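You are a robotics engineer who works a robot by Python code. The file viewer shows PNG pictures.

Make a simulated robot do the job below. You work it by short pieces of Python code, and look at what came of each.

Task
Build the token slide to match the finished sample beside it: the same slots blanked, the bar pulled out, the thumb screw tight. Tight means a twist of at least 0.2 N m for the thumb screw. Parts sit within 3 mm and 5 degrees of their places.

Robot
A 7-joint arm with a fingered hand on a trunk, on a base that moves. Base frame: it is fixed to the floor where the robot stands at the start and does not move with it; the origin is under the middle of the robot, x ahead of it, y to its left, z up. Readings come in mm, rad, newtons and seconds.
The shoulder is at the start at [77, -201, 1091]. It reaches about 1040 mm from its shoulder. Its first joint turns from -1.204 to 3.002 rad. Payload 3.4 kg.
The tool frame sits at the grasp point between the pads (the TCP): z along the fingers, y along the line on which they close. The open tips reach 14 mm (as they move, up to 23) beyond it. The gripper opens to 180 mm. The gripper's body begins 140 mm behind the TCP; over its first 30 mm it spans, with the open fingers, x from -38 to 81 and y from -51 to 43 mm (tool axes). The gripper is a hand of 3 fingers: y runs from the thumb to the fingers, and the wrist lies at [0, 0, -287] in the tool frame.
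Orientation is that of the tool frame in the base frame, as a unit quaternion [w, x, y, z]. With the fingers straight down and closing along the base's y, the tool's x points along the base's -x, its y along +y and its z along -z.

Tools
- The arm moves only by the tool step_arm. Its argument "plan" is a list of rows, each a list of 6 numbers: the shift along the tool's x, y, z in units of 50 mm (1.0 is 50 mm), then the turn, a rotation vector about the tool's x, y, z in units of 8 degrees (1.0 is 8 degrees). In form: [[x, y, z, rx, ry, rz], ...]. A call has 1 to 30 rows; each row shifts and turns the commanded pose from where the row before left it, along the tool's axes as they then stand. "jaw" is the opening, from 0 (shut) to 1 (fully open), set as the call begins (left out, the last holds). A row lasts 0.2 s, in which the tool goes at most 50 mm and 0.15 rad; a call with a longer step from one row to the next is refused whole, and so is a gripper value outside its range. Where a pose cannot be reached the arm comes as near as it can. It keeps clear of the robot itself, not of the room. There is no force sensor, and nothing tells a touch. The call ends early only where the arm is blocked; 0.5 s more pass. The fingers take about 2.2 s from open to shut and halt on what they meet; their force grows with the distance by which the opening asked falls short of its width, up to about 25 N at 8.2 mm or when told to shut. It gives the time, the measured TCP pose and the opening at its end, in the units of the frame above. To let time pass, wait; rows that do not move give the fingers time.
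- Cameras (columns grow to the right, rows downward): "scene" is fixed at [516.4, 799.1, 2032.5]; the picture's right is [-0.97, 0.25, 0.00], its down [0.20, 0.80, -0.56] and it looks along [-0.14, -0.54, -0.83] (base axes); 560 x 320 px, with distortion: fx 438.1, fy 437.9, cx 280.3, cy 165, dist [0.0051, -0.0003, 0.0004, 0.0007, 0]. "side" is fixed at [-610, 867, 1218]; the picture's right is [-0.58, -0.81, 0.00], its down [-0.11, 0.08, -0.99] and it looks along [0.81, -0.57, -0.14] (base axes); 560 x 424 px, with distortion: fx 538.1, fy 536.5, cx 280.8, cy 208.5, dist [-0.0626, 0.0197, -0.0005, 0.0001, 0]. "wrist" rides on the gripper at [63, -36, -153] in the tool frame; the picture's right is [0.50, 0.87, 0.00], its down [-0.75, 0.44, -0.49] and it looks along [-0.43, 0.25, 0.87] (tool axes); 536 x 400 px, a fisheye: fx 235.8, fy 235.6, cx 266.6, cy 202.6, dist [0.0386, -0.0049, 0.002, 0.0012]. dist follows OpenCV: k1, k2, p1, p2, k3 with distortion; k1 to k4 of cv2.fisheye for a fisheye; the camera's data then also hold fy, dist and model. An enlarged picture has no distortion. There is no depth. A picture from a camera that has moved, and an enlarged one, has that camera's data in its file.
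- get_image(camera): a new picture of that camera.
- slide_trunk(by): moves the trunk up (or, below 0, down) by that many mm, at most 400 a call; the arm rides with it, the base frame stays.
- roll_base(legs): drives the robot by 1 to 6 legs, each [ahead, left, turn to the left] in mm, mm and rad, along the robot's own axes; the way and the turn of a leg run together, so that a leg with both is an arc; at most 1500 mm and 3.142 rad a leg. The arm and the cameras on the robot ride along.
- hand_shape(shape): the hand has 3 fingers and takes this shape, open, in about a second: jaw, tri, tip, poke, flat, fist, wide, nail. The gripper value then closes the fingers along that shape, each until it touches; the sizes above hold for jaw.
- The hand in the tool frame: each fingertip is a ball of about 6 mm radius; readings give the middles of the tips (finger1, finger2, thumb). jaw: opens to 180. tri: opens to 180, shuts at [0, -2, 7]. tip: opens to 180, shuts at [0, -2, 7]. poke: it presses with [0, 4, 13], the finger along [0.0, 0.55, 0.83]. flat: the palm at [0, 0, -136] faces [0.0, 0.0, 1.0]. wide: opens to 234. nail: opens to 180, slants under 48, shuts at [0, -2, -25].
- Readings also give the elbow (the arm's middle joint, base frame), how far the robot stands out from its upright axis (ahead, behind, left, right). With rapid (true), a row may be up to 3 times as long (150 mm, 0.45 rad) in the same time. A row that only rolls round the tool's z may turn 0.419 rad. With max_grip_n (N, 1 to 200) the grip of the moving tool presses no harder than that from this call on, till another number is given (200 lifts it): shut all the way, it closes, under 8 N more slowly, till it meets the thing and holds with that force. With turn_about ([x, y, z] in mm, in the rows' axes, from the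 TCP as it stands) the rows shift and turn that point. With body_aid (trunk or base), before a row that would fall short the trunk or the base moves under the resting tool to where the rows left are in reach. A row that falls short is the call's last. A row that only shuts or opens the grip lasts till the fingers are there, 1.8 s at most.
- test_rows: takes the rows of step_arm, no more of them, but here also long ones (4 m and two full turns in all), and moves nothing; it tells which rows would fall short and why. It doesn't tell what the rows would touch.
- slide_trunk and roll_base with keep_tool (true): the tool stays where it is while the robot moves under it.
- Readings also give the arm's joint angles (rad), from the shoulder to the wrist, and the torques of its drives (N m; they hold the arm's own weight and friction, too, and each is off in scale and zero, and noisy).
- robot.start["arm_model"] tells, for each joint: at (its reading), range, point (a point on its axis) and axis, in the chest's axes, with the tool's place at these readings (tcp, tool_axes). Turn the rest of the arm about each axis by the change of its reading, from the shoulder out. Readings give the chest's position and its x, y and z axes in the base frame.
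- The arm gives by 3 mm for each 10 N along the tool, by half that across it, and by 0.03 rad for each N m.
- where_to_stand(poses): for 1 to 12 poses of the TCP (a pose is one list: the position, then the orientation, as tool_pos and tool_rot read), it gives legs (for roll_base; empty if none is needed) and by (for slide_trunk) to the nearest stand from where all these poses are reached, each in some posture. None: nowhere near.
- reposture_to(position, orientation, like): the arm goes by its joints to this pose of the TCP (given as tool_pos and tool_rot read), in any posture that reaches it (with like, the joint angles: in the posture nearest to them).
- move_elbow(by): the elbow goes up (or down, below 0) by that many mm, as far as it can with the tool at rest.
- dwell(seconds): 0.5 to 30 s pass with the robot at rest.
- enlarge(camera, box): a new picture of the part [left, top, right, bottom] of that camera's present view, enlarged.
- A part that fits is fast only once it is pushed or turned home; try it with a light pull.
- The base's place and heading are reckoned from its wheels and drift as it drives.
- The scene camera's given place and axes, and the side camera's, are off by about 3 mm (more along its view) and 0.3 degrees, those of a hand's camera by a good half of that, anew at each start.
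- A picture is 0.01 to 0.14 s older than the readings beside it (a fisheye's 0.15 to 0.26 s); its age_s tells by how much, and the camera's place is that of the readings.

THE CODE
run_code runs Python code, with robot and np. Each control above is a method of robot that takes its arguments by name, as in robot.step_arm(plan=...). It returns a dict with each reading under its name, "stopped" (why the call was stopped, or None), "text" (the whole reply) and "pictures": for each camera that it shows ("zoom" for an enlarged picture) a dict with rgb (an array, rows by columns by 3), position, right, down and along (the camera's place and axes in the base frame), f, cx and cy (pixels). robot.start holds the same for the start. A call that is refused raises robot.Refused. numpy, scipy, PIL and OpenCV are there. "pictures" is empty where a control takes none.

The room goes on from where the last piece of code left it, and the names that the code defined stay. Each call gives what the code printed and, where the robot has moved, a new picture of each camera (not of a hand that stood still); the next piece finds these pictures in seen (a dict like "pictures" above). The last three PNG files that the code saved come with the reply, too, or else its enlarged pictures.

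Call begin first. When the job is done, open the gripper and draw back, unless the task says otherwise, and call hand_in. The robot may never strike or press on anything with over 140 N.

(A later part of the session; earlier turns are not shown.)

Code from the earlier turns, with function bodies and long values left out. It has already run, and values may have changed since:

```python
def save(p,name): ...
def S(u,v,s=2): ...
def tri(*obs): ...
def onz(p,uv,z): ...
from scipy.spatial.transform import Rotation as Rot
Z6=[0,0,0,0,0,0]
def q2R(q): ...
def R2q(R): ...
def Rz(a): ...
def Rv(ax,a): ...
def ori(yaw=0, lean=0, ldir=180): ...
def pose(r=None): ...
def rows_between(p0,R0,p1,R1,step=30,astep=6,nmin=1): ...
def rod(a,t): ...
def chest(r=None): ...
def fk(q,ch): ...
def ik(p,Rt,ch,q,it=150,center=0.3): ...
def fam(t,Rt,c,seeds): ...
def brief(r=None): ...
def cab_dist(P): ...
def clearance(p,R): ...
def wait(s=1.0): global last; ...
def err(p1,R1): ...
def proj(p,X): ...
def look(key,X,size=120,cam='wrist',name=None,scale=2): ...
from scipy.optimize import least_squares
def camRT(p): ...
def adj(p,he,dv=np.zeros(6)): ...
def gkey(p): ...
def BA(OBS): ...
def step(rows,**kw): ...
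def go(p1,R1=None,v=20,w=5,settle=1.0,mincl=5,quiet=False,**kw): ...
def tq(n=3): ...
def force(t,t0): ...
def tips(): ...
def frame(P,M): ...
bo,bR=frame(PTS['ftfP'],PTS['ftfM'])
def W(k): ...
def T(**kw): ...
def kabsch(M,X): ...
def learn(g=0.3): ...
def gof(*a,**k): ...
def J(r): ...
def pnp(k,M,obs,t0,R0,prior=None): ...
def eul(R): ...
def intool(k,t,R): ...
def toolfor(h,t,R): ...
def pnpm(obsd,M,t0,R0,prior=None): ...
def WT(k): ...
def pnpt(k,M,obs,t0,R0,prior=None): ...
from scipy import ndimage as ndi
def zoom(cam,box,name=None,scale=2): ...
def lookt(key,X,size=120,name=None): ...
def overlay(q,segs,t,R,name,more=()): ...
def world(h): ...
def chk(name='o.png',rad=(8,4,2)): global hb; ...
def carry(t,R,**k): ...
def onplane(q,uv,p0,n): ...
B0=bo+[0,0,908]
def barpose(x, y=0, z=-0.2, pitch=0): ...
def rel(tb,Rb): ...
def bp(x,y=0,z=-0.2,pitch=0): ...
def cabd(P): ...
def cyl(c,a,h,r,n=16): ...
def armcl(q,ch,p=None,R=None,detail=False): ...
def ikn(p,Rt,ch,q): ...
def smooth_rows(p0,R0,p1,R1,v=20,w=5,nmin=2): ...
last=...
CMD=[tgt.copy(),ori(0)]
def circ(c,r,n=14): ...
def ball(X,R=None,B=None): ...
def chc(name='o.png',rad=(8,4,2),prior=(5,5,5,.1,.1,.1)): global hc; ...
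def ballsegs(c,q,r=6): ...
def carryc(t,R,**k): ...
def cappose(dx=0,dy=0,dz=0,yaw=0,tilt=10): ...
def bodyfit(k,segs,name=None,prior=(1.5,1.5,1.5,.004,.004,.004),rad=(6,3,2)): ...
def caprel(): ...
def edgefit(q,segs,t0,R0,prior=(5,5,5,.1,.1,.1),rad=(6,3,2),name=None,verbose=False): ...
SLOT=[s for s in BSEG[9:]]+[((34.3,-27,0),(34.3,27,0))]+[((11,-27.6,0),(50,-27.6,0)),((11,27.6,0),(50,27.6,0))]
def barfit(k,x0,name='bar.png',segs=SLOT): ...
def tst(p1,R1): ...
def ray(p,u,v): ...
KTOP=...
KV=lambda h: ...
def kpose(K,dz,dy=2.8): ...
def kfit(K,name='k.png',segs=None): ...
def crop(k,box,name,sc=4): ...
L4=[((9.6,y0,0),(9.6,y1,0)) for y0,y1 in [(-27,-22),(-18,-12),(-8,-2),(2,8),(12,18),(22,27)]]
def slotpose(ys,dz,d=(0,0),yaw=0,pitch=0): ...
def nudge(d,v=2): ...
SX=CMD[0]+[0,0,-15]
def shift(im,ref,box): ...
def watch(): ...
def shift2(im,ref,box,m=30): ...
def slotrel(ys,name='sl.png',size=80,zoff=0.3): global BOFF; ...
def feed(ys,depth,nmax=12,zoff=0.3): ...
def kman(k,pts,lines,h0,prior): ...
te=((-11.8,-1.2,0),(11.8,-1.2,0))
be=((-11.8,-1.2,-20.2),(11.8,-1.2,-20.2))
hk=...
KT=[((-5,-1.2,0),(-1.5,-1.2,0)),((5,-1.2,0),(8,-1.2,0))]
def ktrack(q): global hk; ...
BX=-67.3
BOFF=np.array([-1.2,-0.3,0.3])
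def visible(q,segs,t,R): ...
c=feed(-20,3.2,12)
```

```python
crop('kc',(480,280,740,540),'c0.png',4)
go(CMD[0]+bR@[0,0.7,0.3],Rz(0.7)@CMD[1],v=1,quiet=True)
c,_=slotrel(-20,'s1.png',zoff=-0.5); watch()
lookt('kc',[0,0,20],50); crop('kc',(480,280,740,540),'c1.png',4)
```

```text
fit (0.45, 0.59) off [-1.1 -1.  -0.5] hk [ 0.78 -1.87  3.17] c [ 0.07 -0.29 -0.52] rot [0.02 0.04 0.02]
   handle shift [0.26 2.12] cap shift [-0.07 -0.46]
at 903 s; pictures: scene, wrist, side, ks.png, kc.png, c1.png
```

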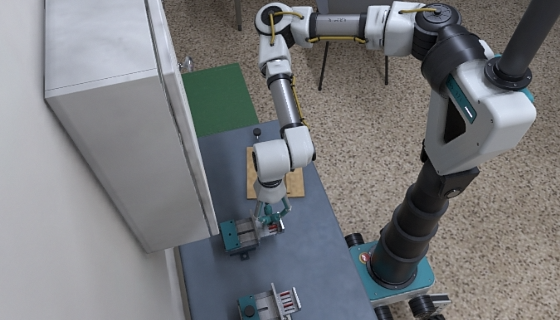

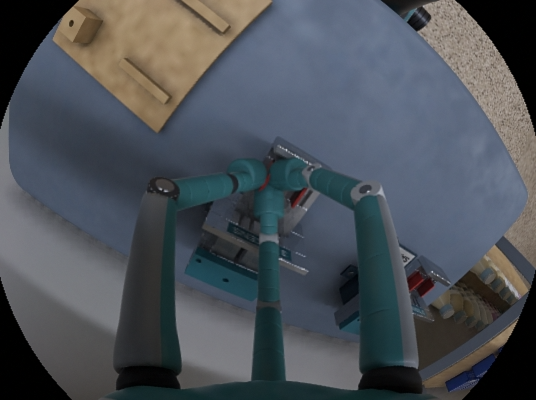

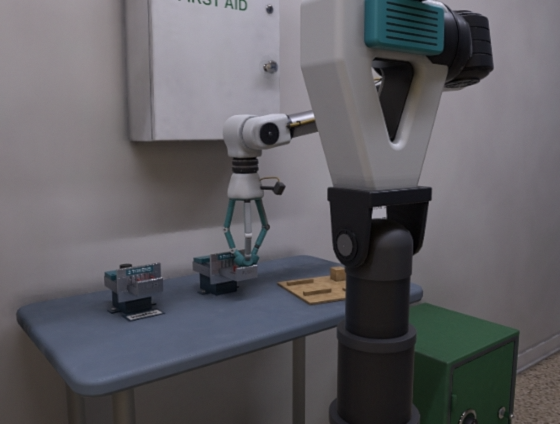

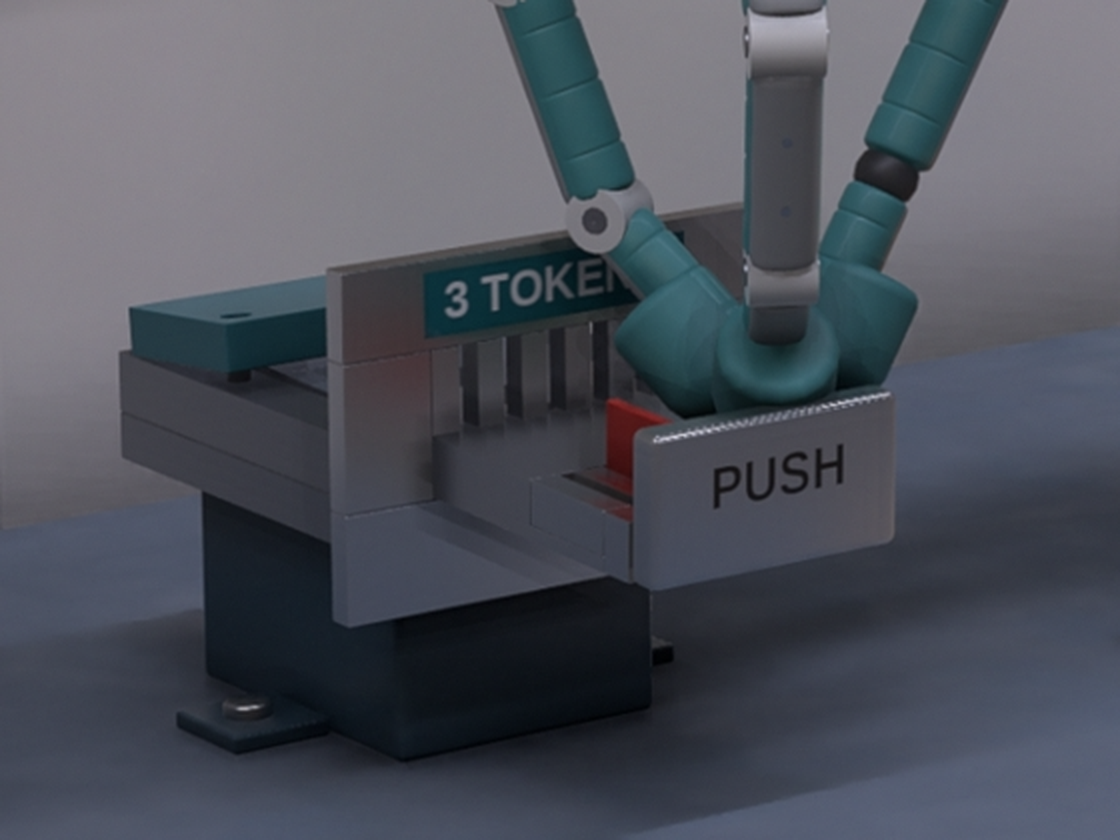

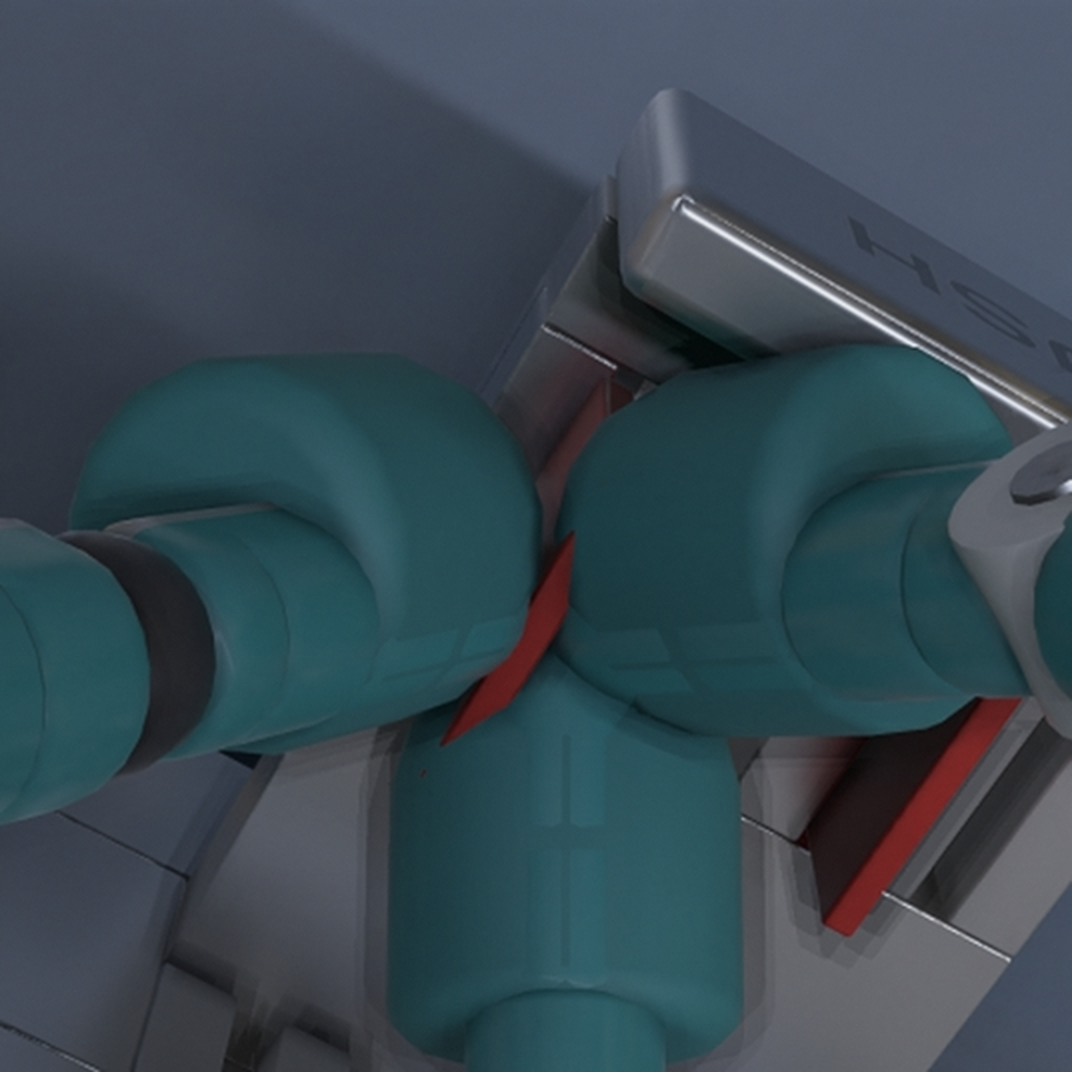

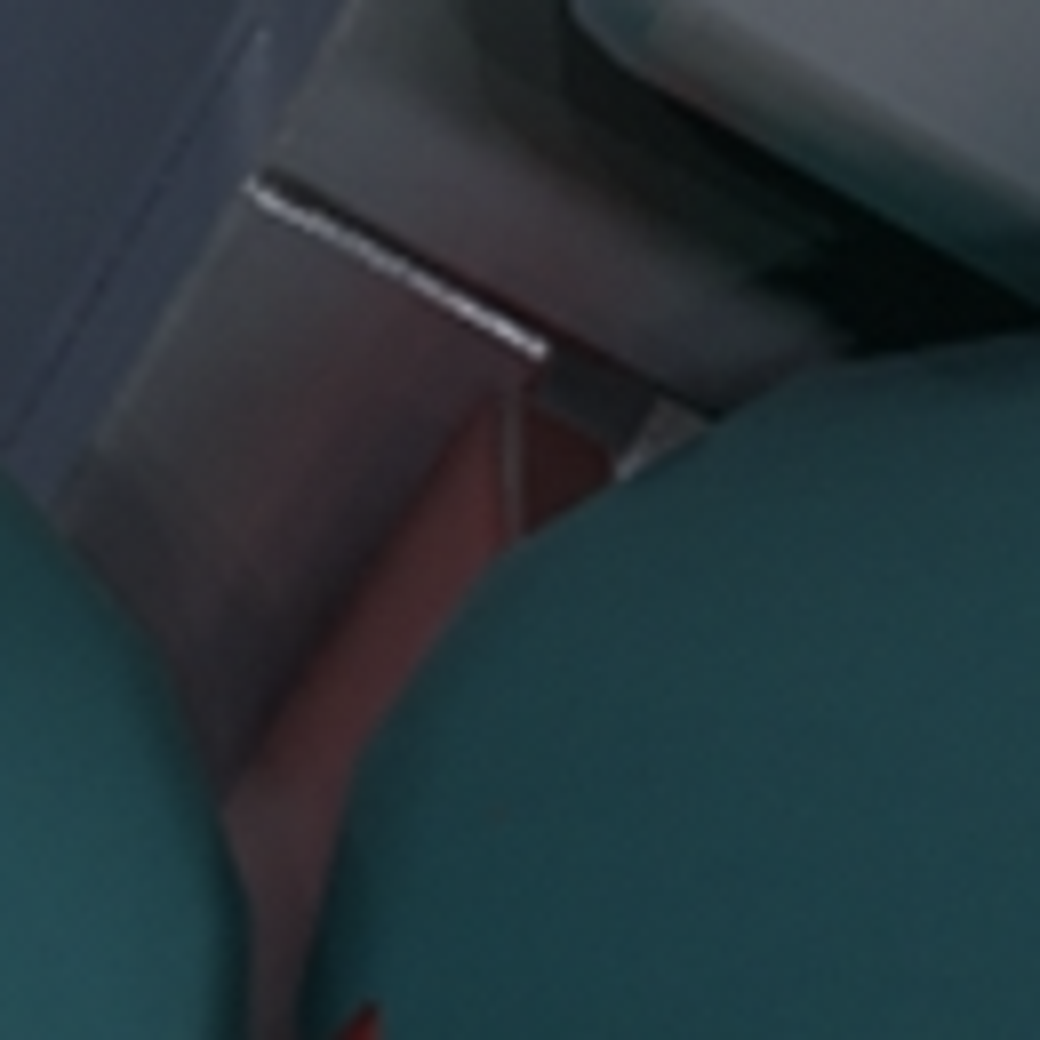

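```python
nudge([-0.3,0.8,0.8],v=1)
c,_=slotrel(-20,'s1.png',zoff=-0.7); watch()
lookt('kc',[0,0,20],50); crop('kc',(480,280,740,540),'c1.png',4)
```

```text
fit (0.51, 0.64) off [-0.8 -1.3 -0.7] hk [ 0.78 -1.98  3.17] c [-0.5   0.77  0.45] rot [0.08 0.02 0.03]
   handle shift [-0.1   0.02] cap shift [ 0.05 -0.02]
at 904 s; pictures: scene, wrist, side, ks.png, kc.png, c1.png
```

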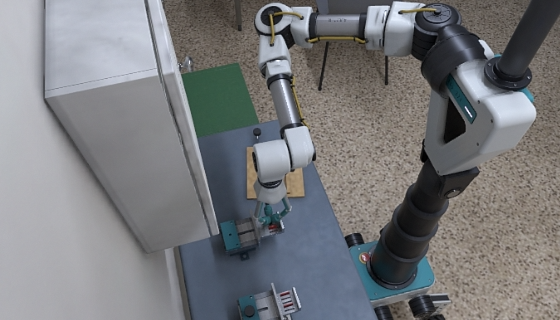

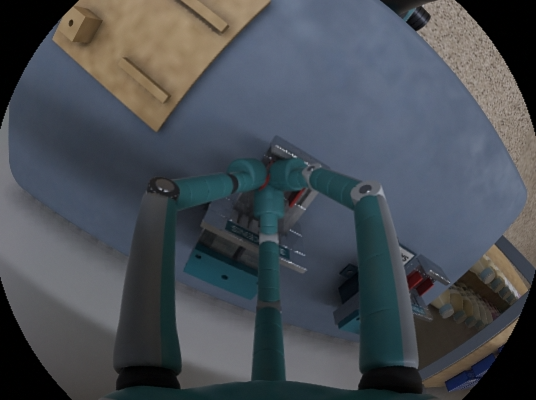

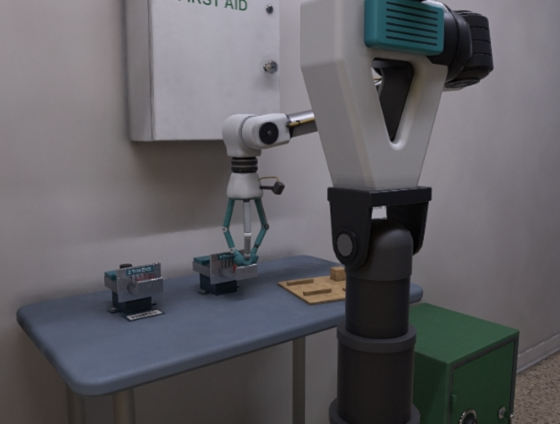

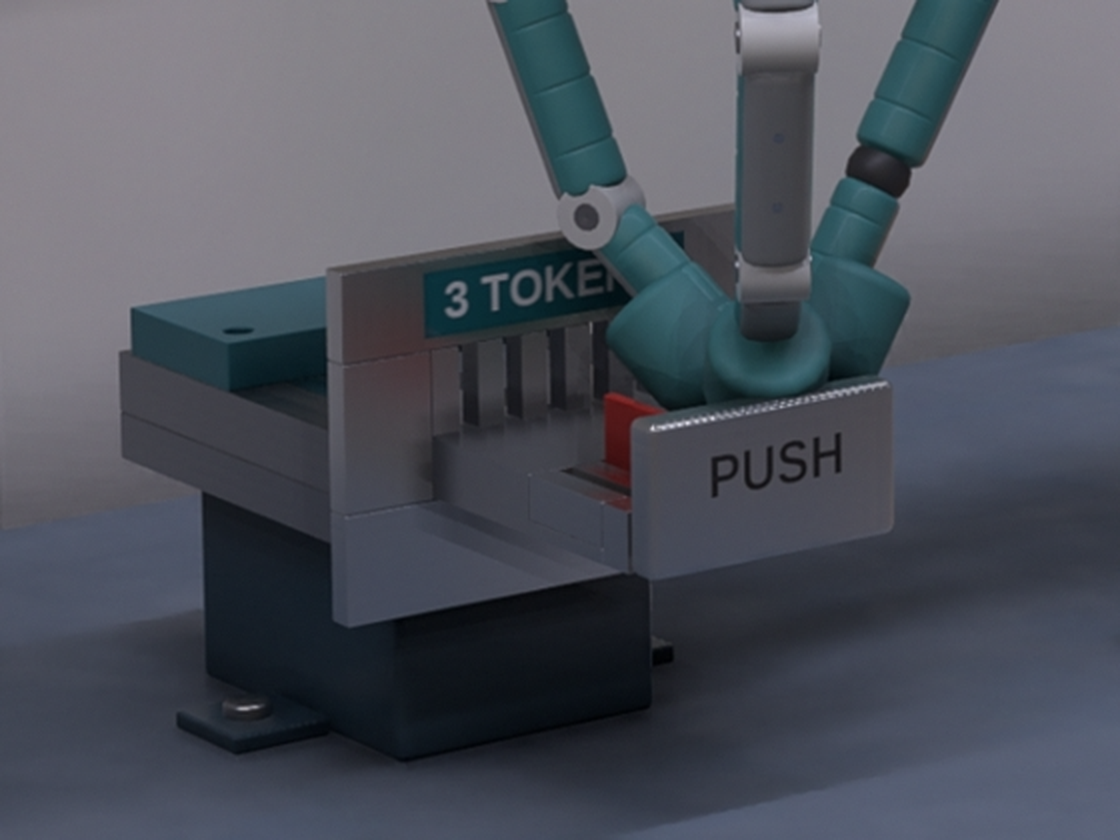

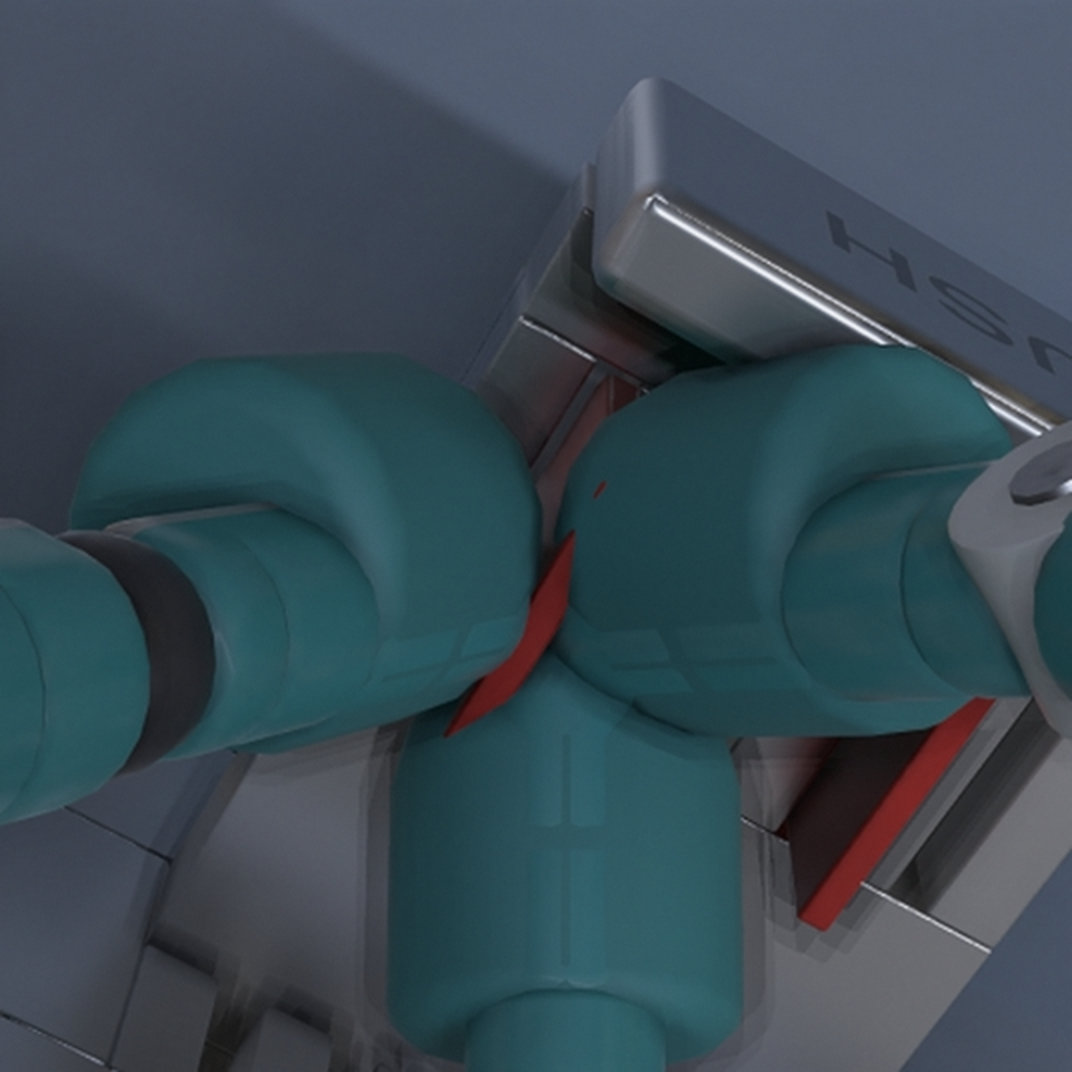

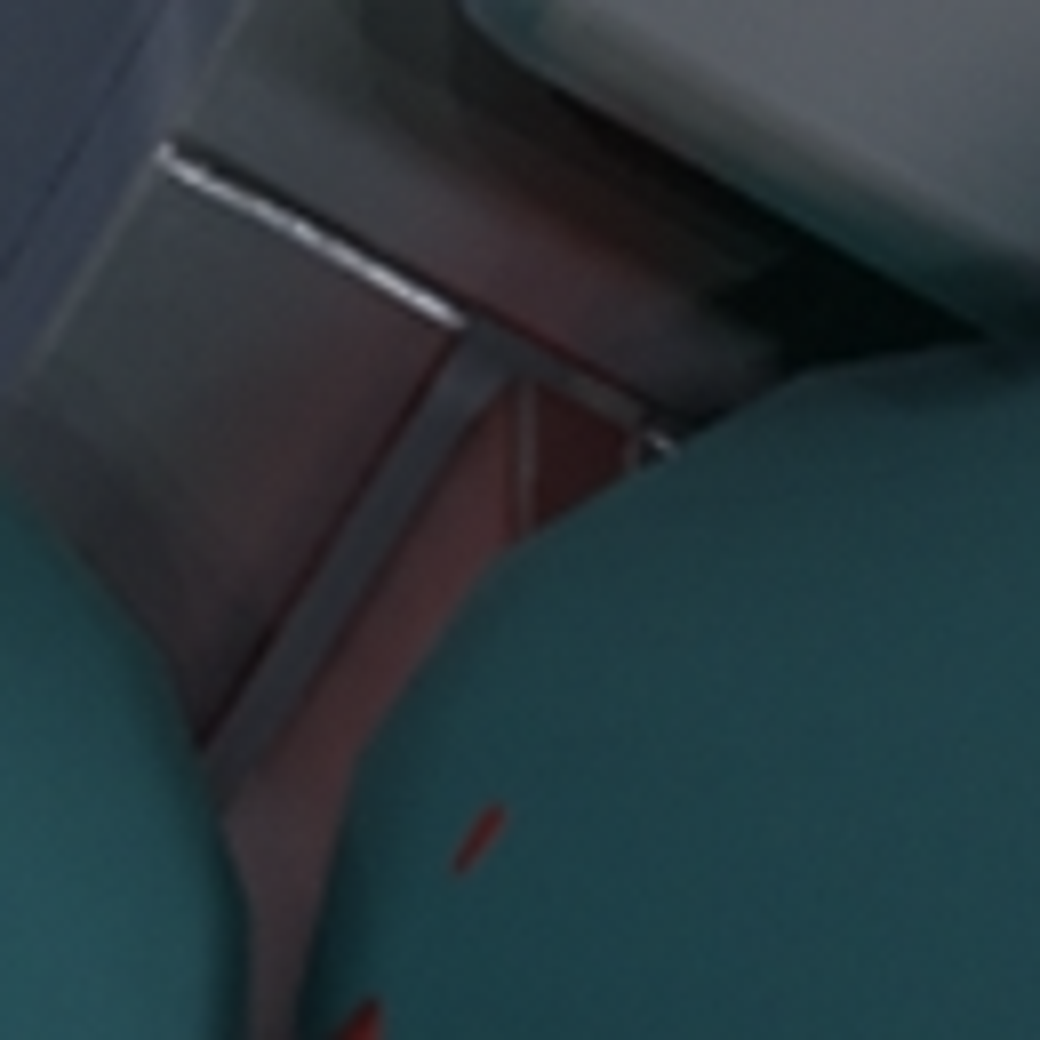

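```python
def feed(ys,depth,nmax=12,zoff=0.3,aim=(0,0)):
    c,_=slotrel(ys,'s1.png',zoff=zoff); a,b=watch()
    for i in range(nmax):
        dz=-min(1.5,c[2]-0.5) if c[2]>1.3 else (-0.6 if a[1]<0.3 else 0.4)
        nudge([-0.4*(c[0]-aim[0]),-0.4*(c[1]-aim[1]),dz],v=1)
        c,_=slotrel(ys,'s1.png',zoff=zoff); a,b=watch()
        if a[1]>1.8: print('dip'); nudge([0,0,1.],v=1); watch(); break
        if c[2]<-depth and a[1]<0.3: break
    lookt('kc',[0,0,20],50); crop('kc',(480,280,740,540),'c1.png',4)
    return c
c=feed(-20,3.9,9,aim=(-0.3,0.45))
```

```text
fit (0.43, 0.72) off [-1.2 -1.8  0.3] hk [ 0.78 -1.99  3.17] c [-0.16  1.18 -0.53] rot [-0.04  0.01  0.05]
   handle shift [-0.1   0.02] cap shift [ 0.06 -0.02]
fit (0.37, 0.78) off [-1.4 -2.4  0.3] hk [ 0.78 -1.98  3.17] c [ 0.05  1.43 -1.14] rot [-0.1   0.01  0.04]
   handle shift [-0.1   0.02] cap shift [ 0.06 -0.02]
fit (0.24, 0.77) off [-1.8 -2.2  0.3] hk [ 0.78 -1.99  3.17] c [ 0.23  0.84 -1.72] rot [-0.17  0.01  0.04]
   handle shift [-0.11  0.02] cap shift [ 0.06 -0.01]
fit (0.25, 0.79) off [-1.4 -2.1  0.3] hk [ 0.78 -1.98  3.17] c [-0.39  0.57 -2.34] rot [-0.13  0.01  0.05]
   handle shift [-0.09  0.02] cap shift [ 0.05 -0.02]
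fit (0.36, 0.67) off [-1.2 -1.2  0.3] hk [ 0.78 -2.03  3.17] c [-0.55 -0.32 -2.91] rot [-0.04  0.01  0.05]
   handle shift [-0.06  0.02] cap shift [ 0.06 -0.02]
fit (0.39, 0.67) off [-1.5 -1.1  0.3] hk [ 0.78 -2.01  3.17] c [-0.18 -0.16 -3.52] rot [-0.01  0.03  0.02]
   handle shift [-0.04  0.02] cap shift [ 0.06 -0.01]
fit (0.35, 0.69) off [-1.1 -1.5  0.3] hk [ 0.78 -1.98  3.17] c [-0.57  0.62 -4.15] rot [-0.02  0.    0.07]
   handle shift [-0.04  0.03] cap shift [ 0.06 -0.01]
at 914 s; pictures: scene, wrist, side, ks.png, kc.png, c1.png
```

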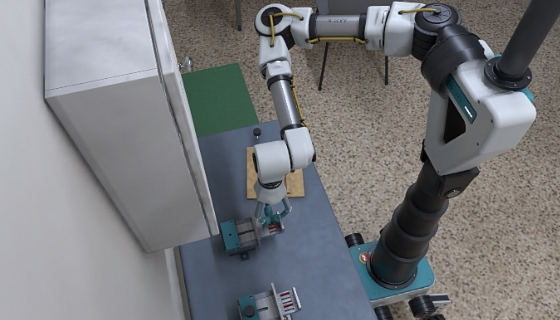

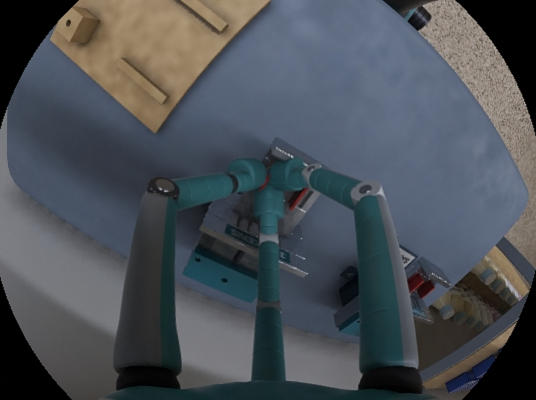

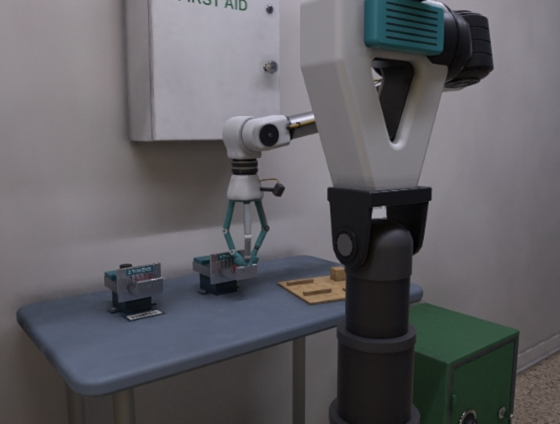

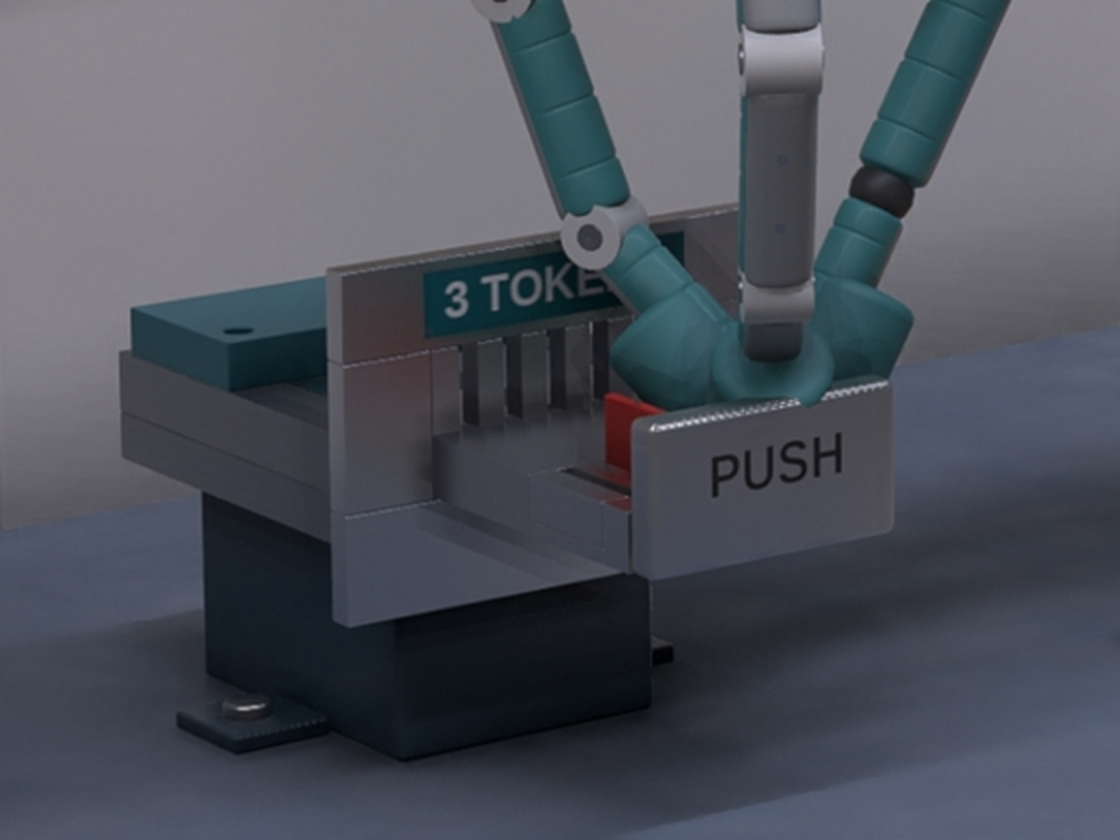

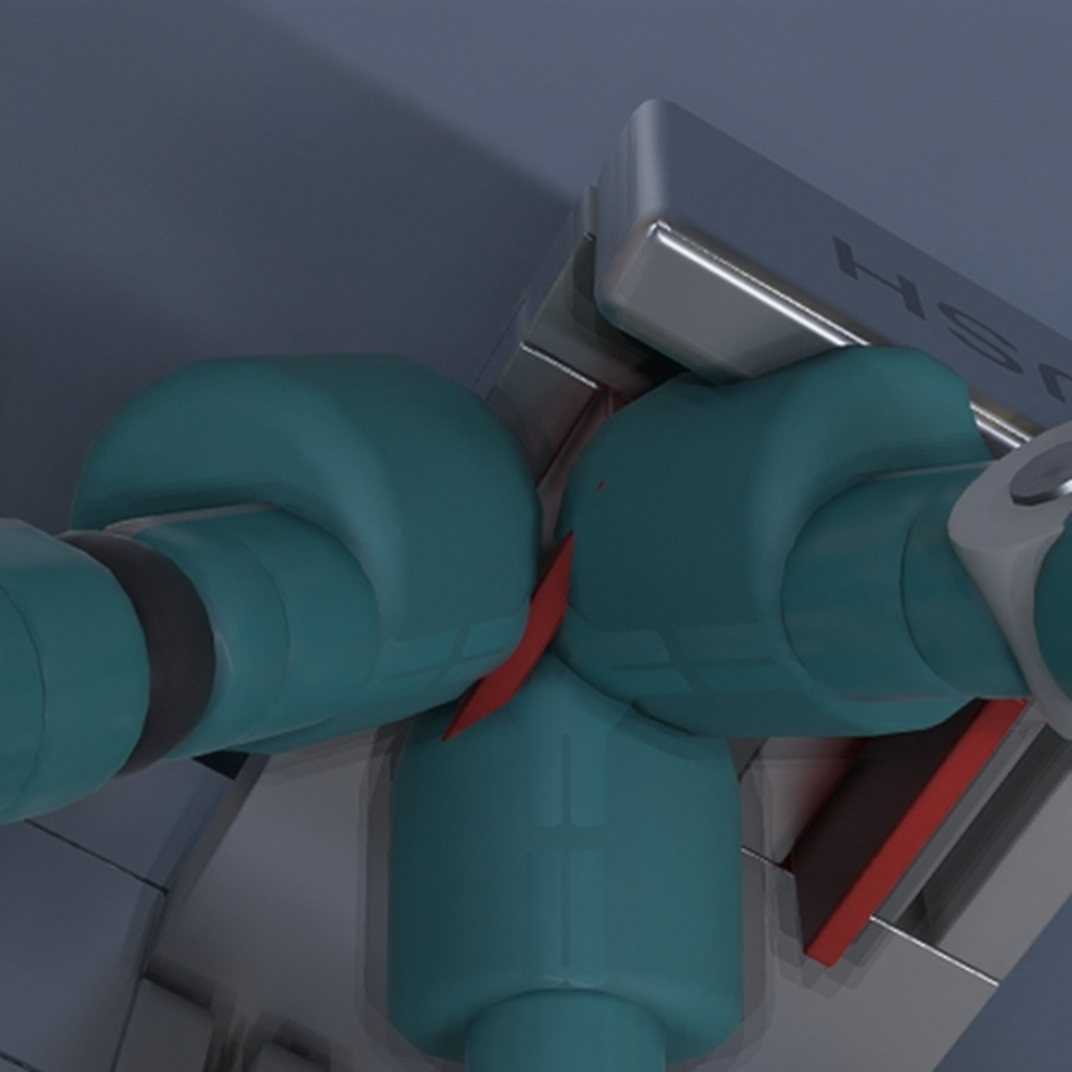

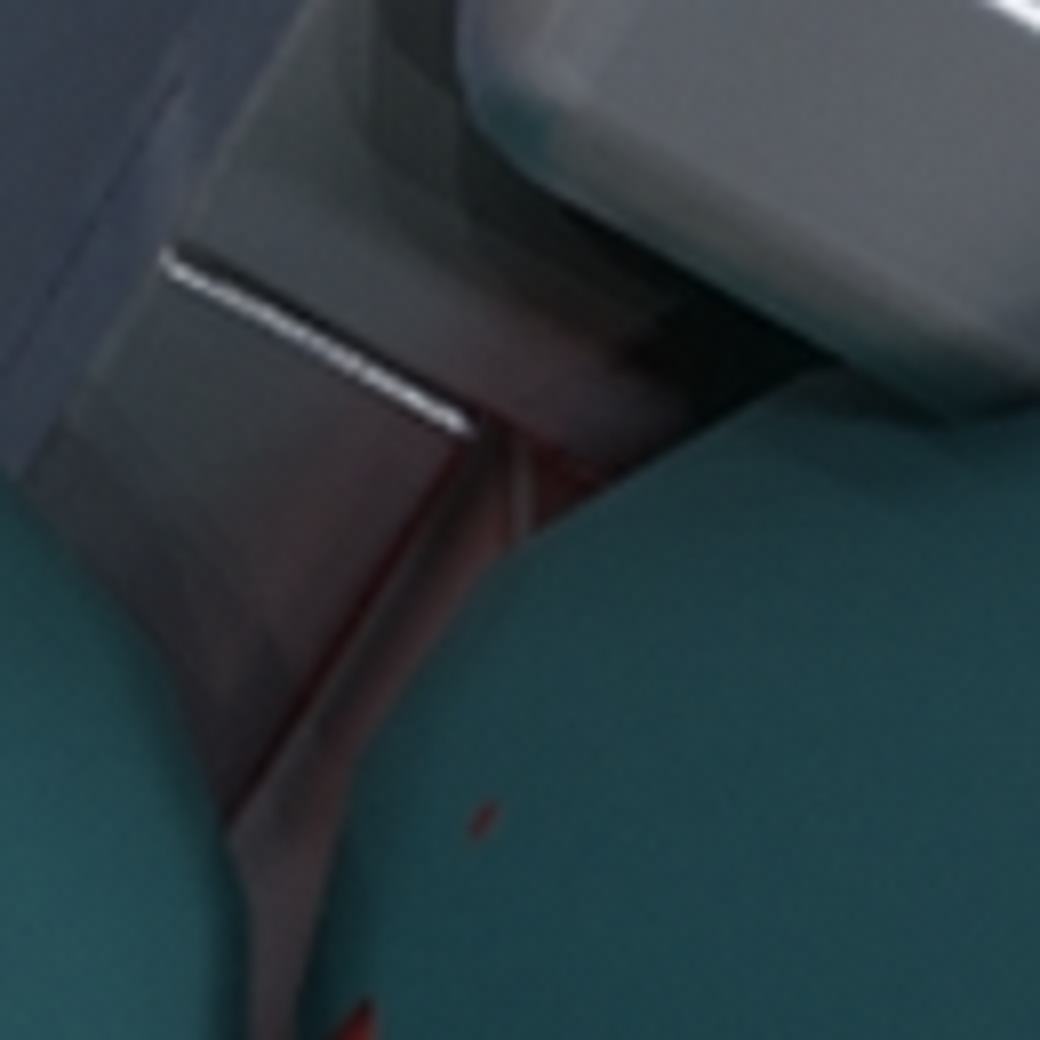

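```python
step([Z6]*4,jaw=J(11.3)); wait(0.8); watch(); print(last['fingertips'])
nudge([0,0,4],v=1.5); watch(); nudge([0,0,18],v=4); watch()
step([Z6],jaw=J(31)); gof(B0+bR@[-70,0,52],ori(-27.1),v=8,w=4)
lookt('b1',[-25,15,35],130); fb,h=barfit('b1',-67,segs=visible(WT('b1'),SLOT+L4,CMD[1].T@(B0+BOFF+bR@[BX,0,-0.3]-CMD[0]),CMD[1].T@bR))
watch()
```

```text
handle shift [-0.04  0.05] cap shift [ 0.06 -0.01]
[[8.9, 5.5, 7.9], [-9.9, 6.4, 7.1], [0.6, -12.3, 8.3]]
   handle shift [-0.08  0.05] cap shift [ 0.16 -0.03]
   handle shift [-0.1   0.05] cap shift [ 0.17 -0.03]
go [388.7 264.6 960. ] err [0.2 0.4 1.7] [-0.14 -0.08  0.03] cl 104 q [ 1.41  0.58 -1.71  2.18  1.32 -1.47  0.53] elb [ 306.  -87. 1292.] w 50.2
body fit (0.2, 0.77) body origin [-1.2 -0.3  0.3] bar fit (0.35, 0.9) bar in body [-67.1  -0.9  -0.1] [ 0.32 -0.12 -0.1 ]
   handle shift [-0.1   0.06] cap shift [ 0.15 -0.03]
at 926 s; pictures: scene, wrist, side, b1.png, bar.png, ks.png
```

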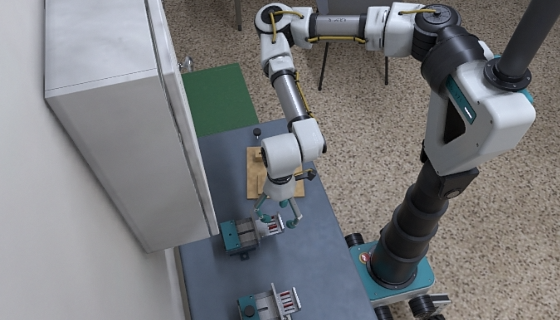

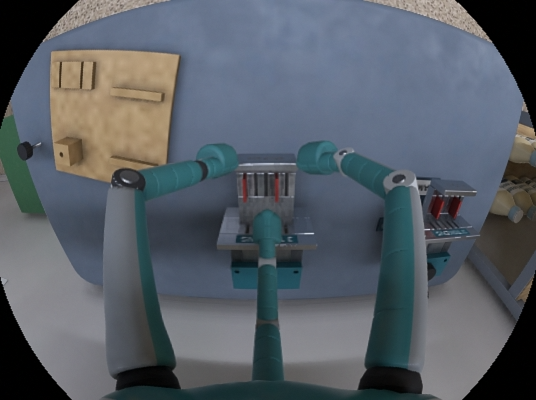

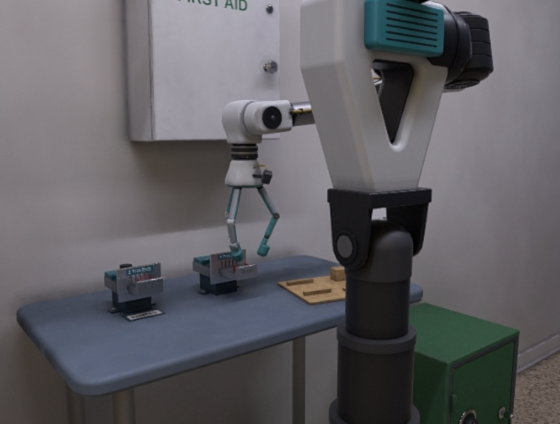

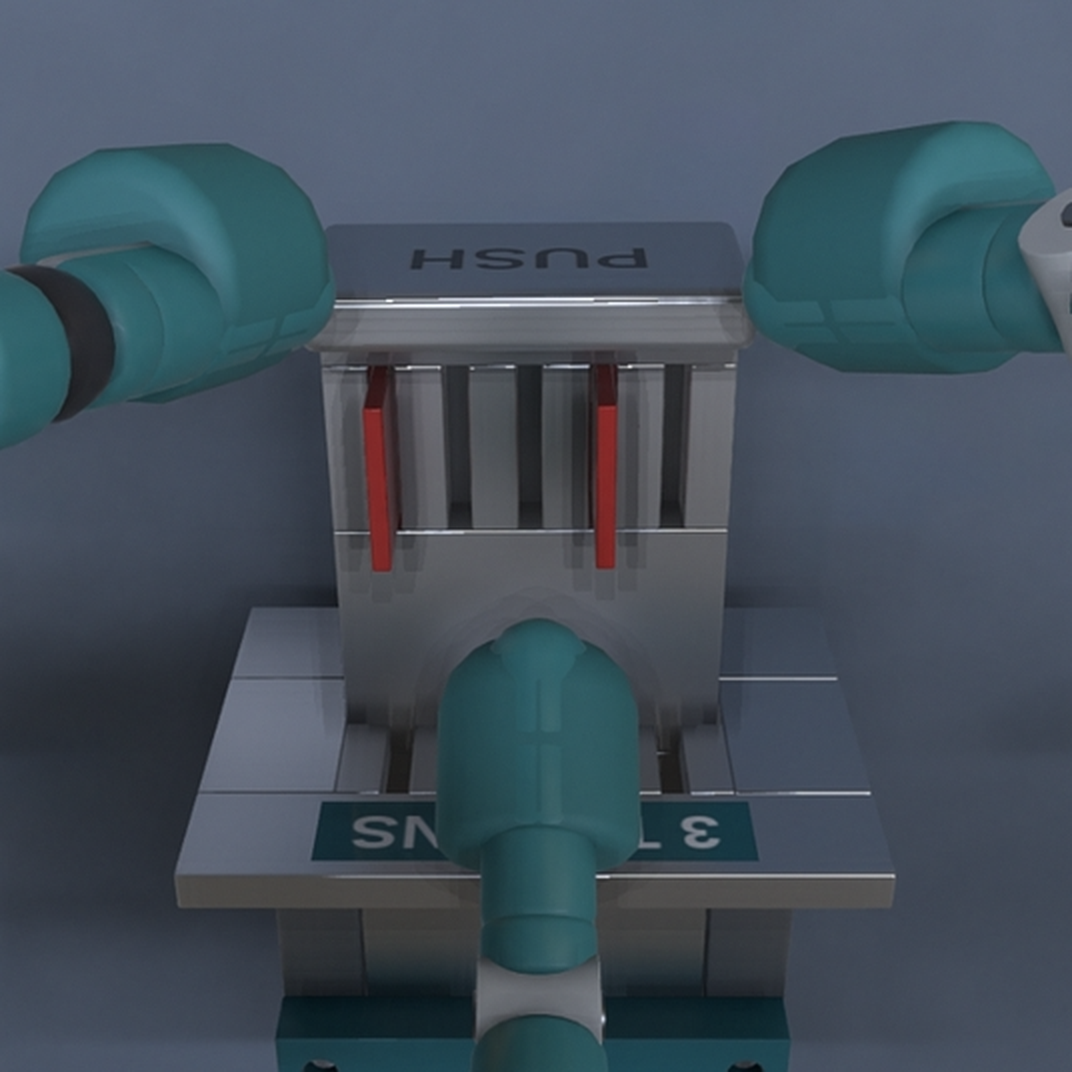

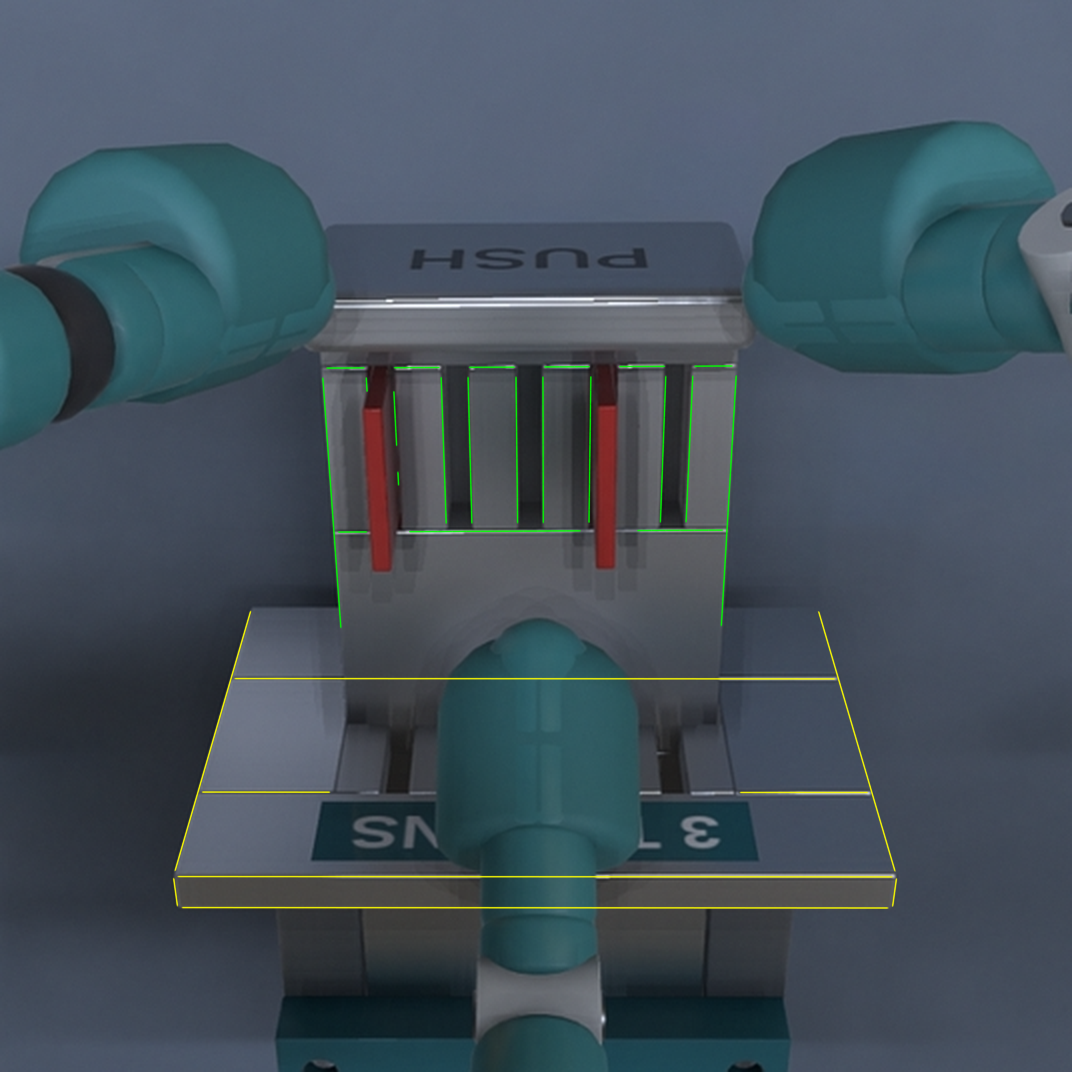

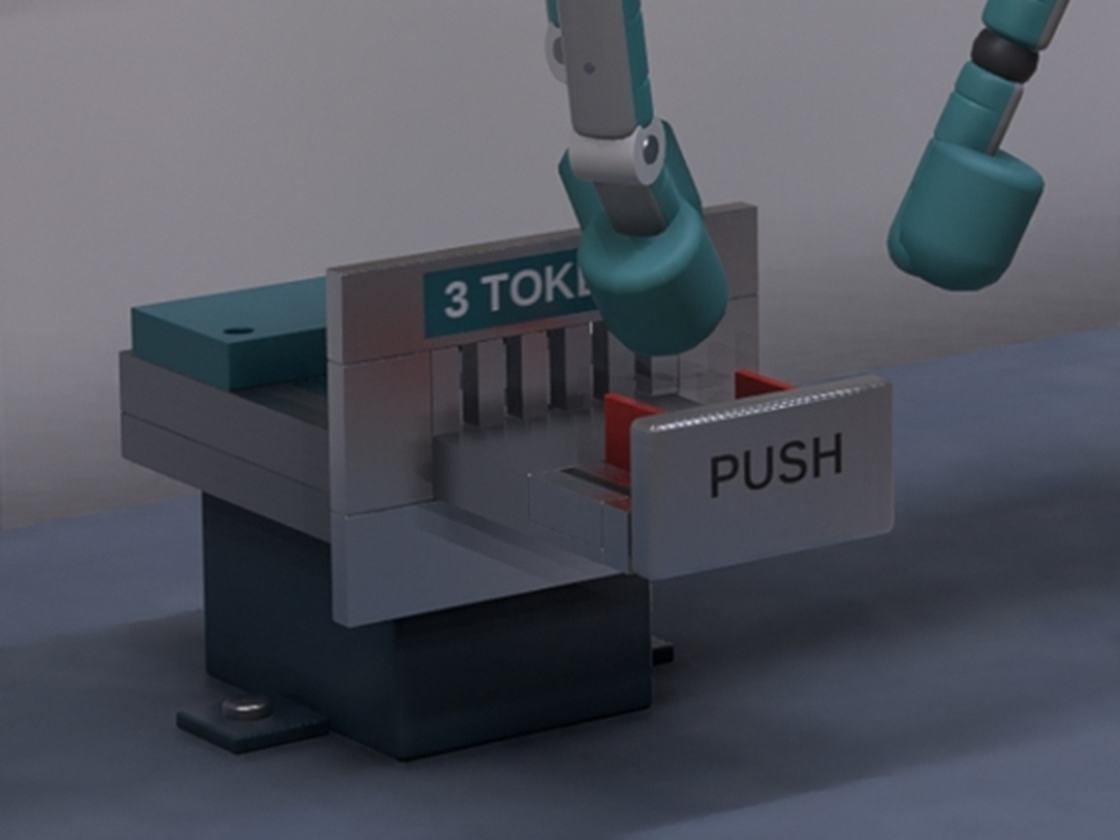

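```python
q=WT('b1'); hb=h
for ys in (-20,10):
    k1=edgefit(q,KTOP+KV(11)[:1],hb[0]+hb[1]@[21.95,ys,12.4],hb[1],prior=(.5,.7,1,.1,.03,.03),rad=(4,2))
    print('blank in bar',(hb[1].T@(k1[0]-hb[0])).round(1),eul(hb[1].T@k1[1]),k1[2])
step([Z6],jaw=J(18))
RP=ori(-27.1,12,182.9)
gof(B0+bR@[-77.7,-4,40],RP,v=8,w=3)
go(B0+bR@[-77.7,-4,18],v=5); watch()
lookt('cur',[0,0,10],110)
```

```text
blank in bar [ 21.9 -19.9  12.4] [ 0.21 -0.08  0.23] (0.11, 0.98)
blank in bar [21.8  9.9 12.2] [-0.03 -0.97  3.02] (0.21, 0.93)
go [381.2 260.2 948. ] err [-1.4 -1.   2.1] [-0.25 -0.26 -0.02] cl 126 q [ 1.35  0.62 -1.81  2.35  0.97 -1.48  0.7 ] elb [ 292.  -99. 1276.] w 24.5
go [381.2 260.2 926. ] err [ 1.3 -0.6 -0.8] [-0.21 -0.21 -0.02] cl 171 q [ 1.31  0.62 -1.84  2.31  0.91 -1.46  0.69] elb [ 291. -102. 1262.] w 24.5
   handle shift [5.38 5.38] cap shift [0.13 0.  ]
at 933 s; pictures: scene, wrist, side, ks.png, cur.png
```

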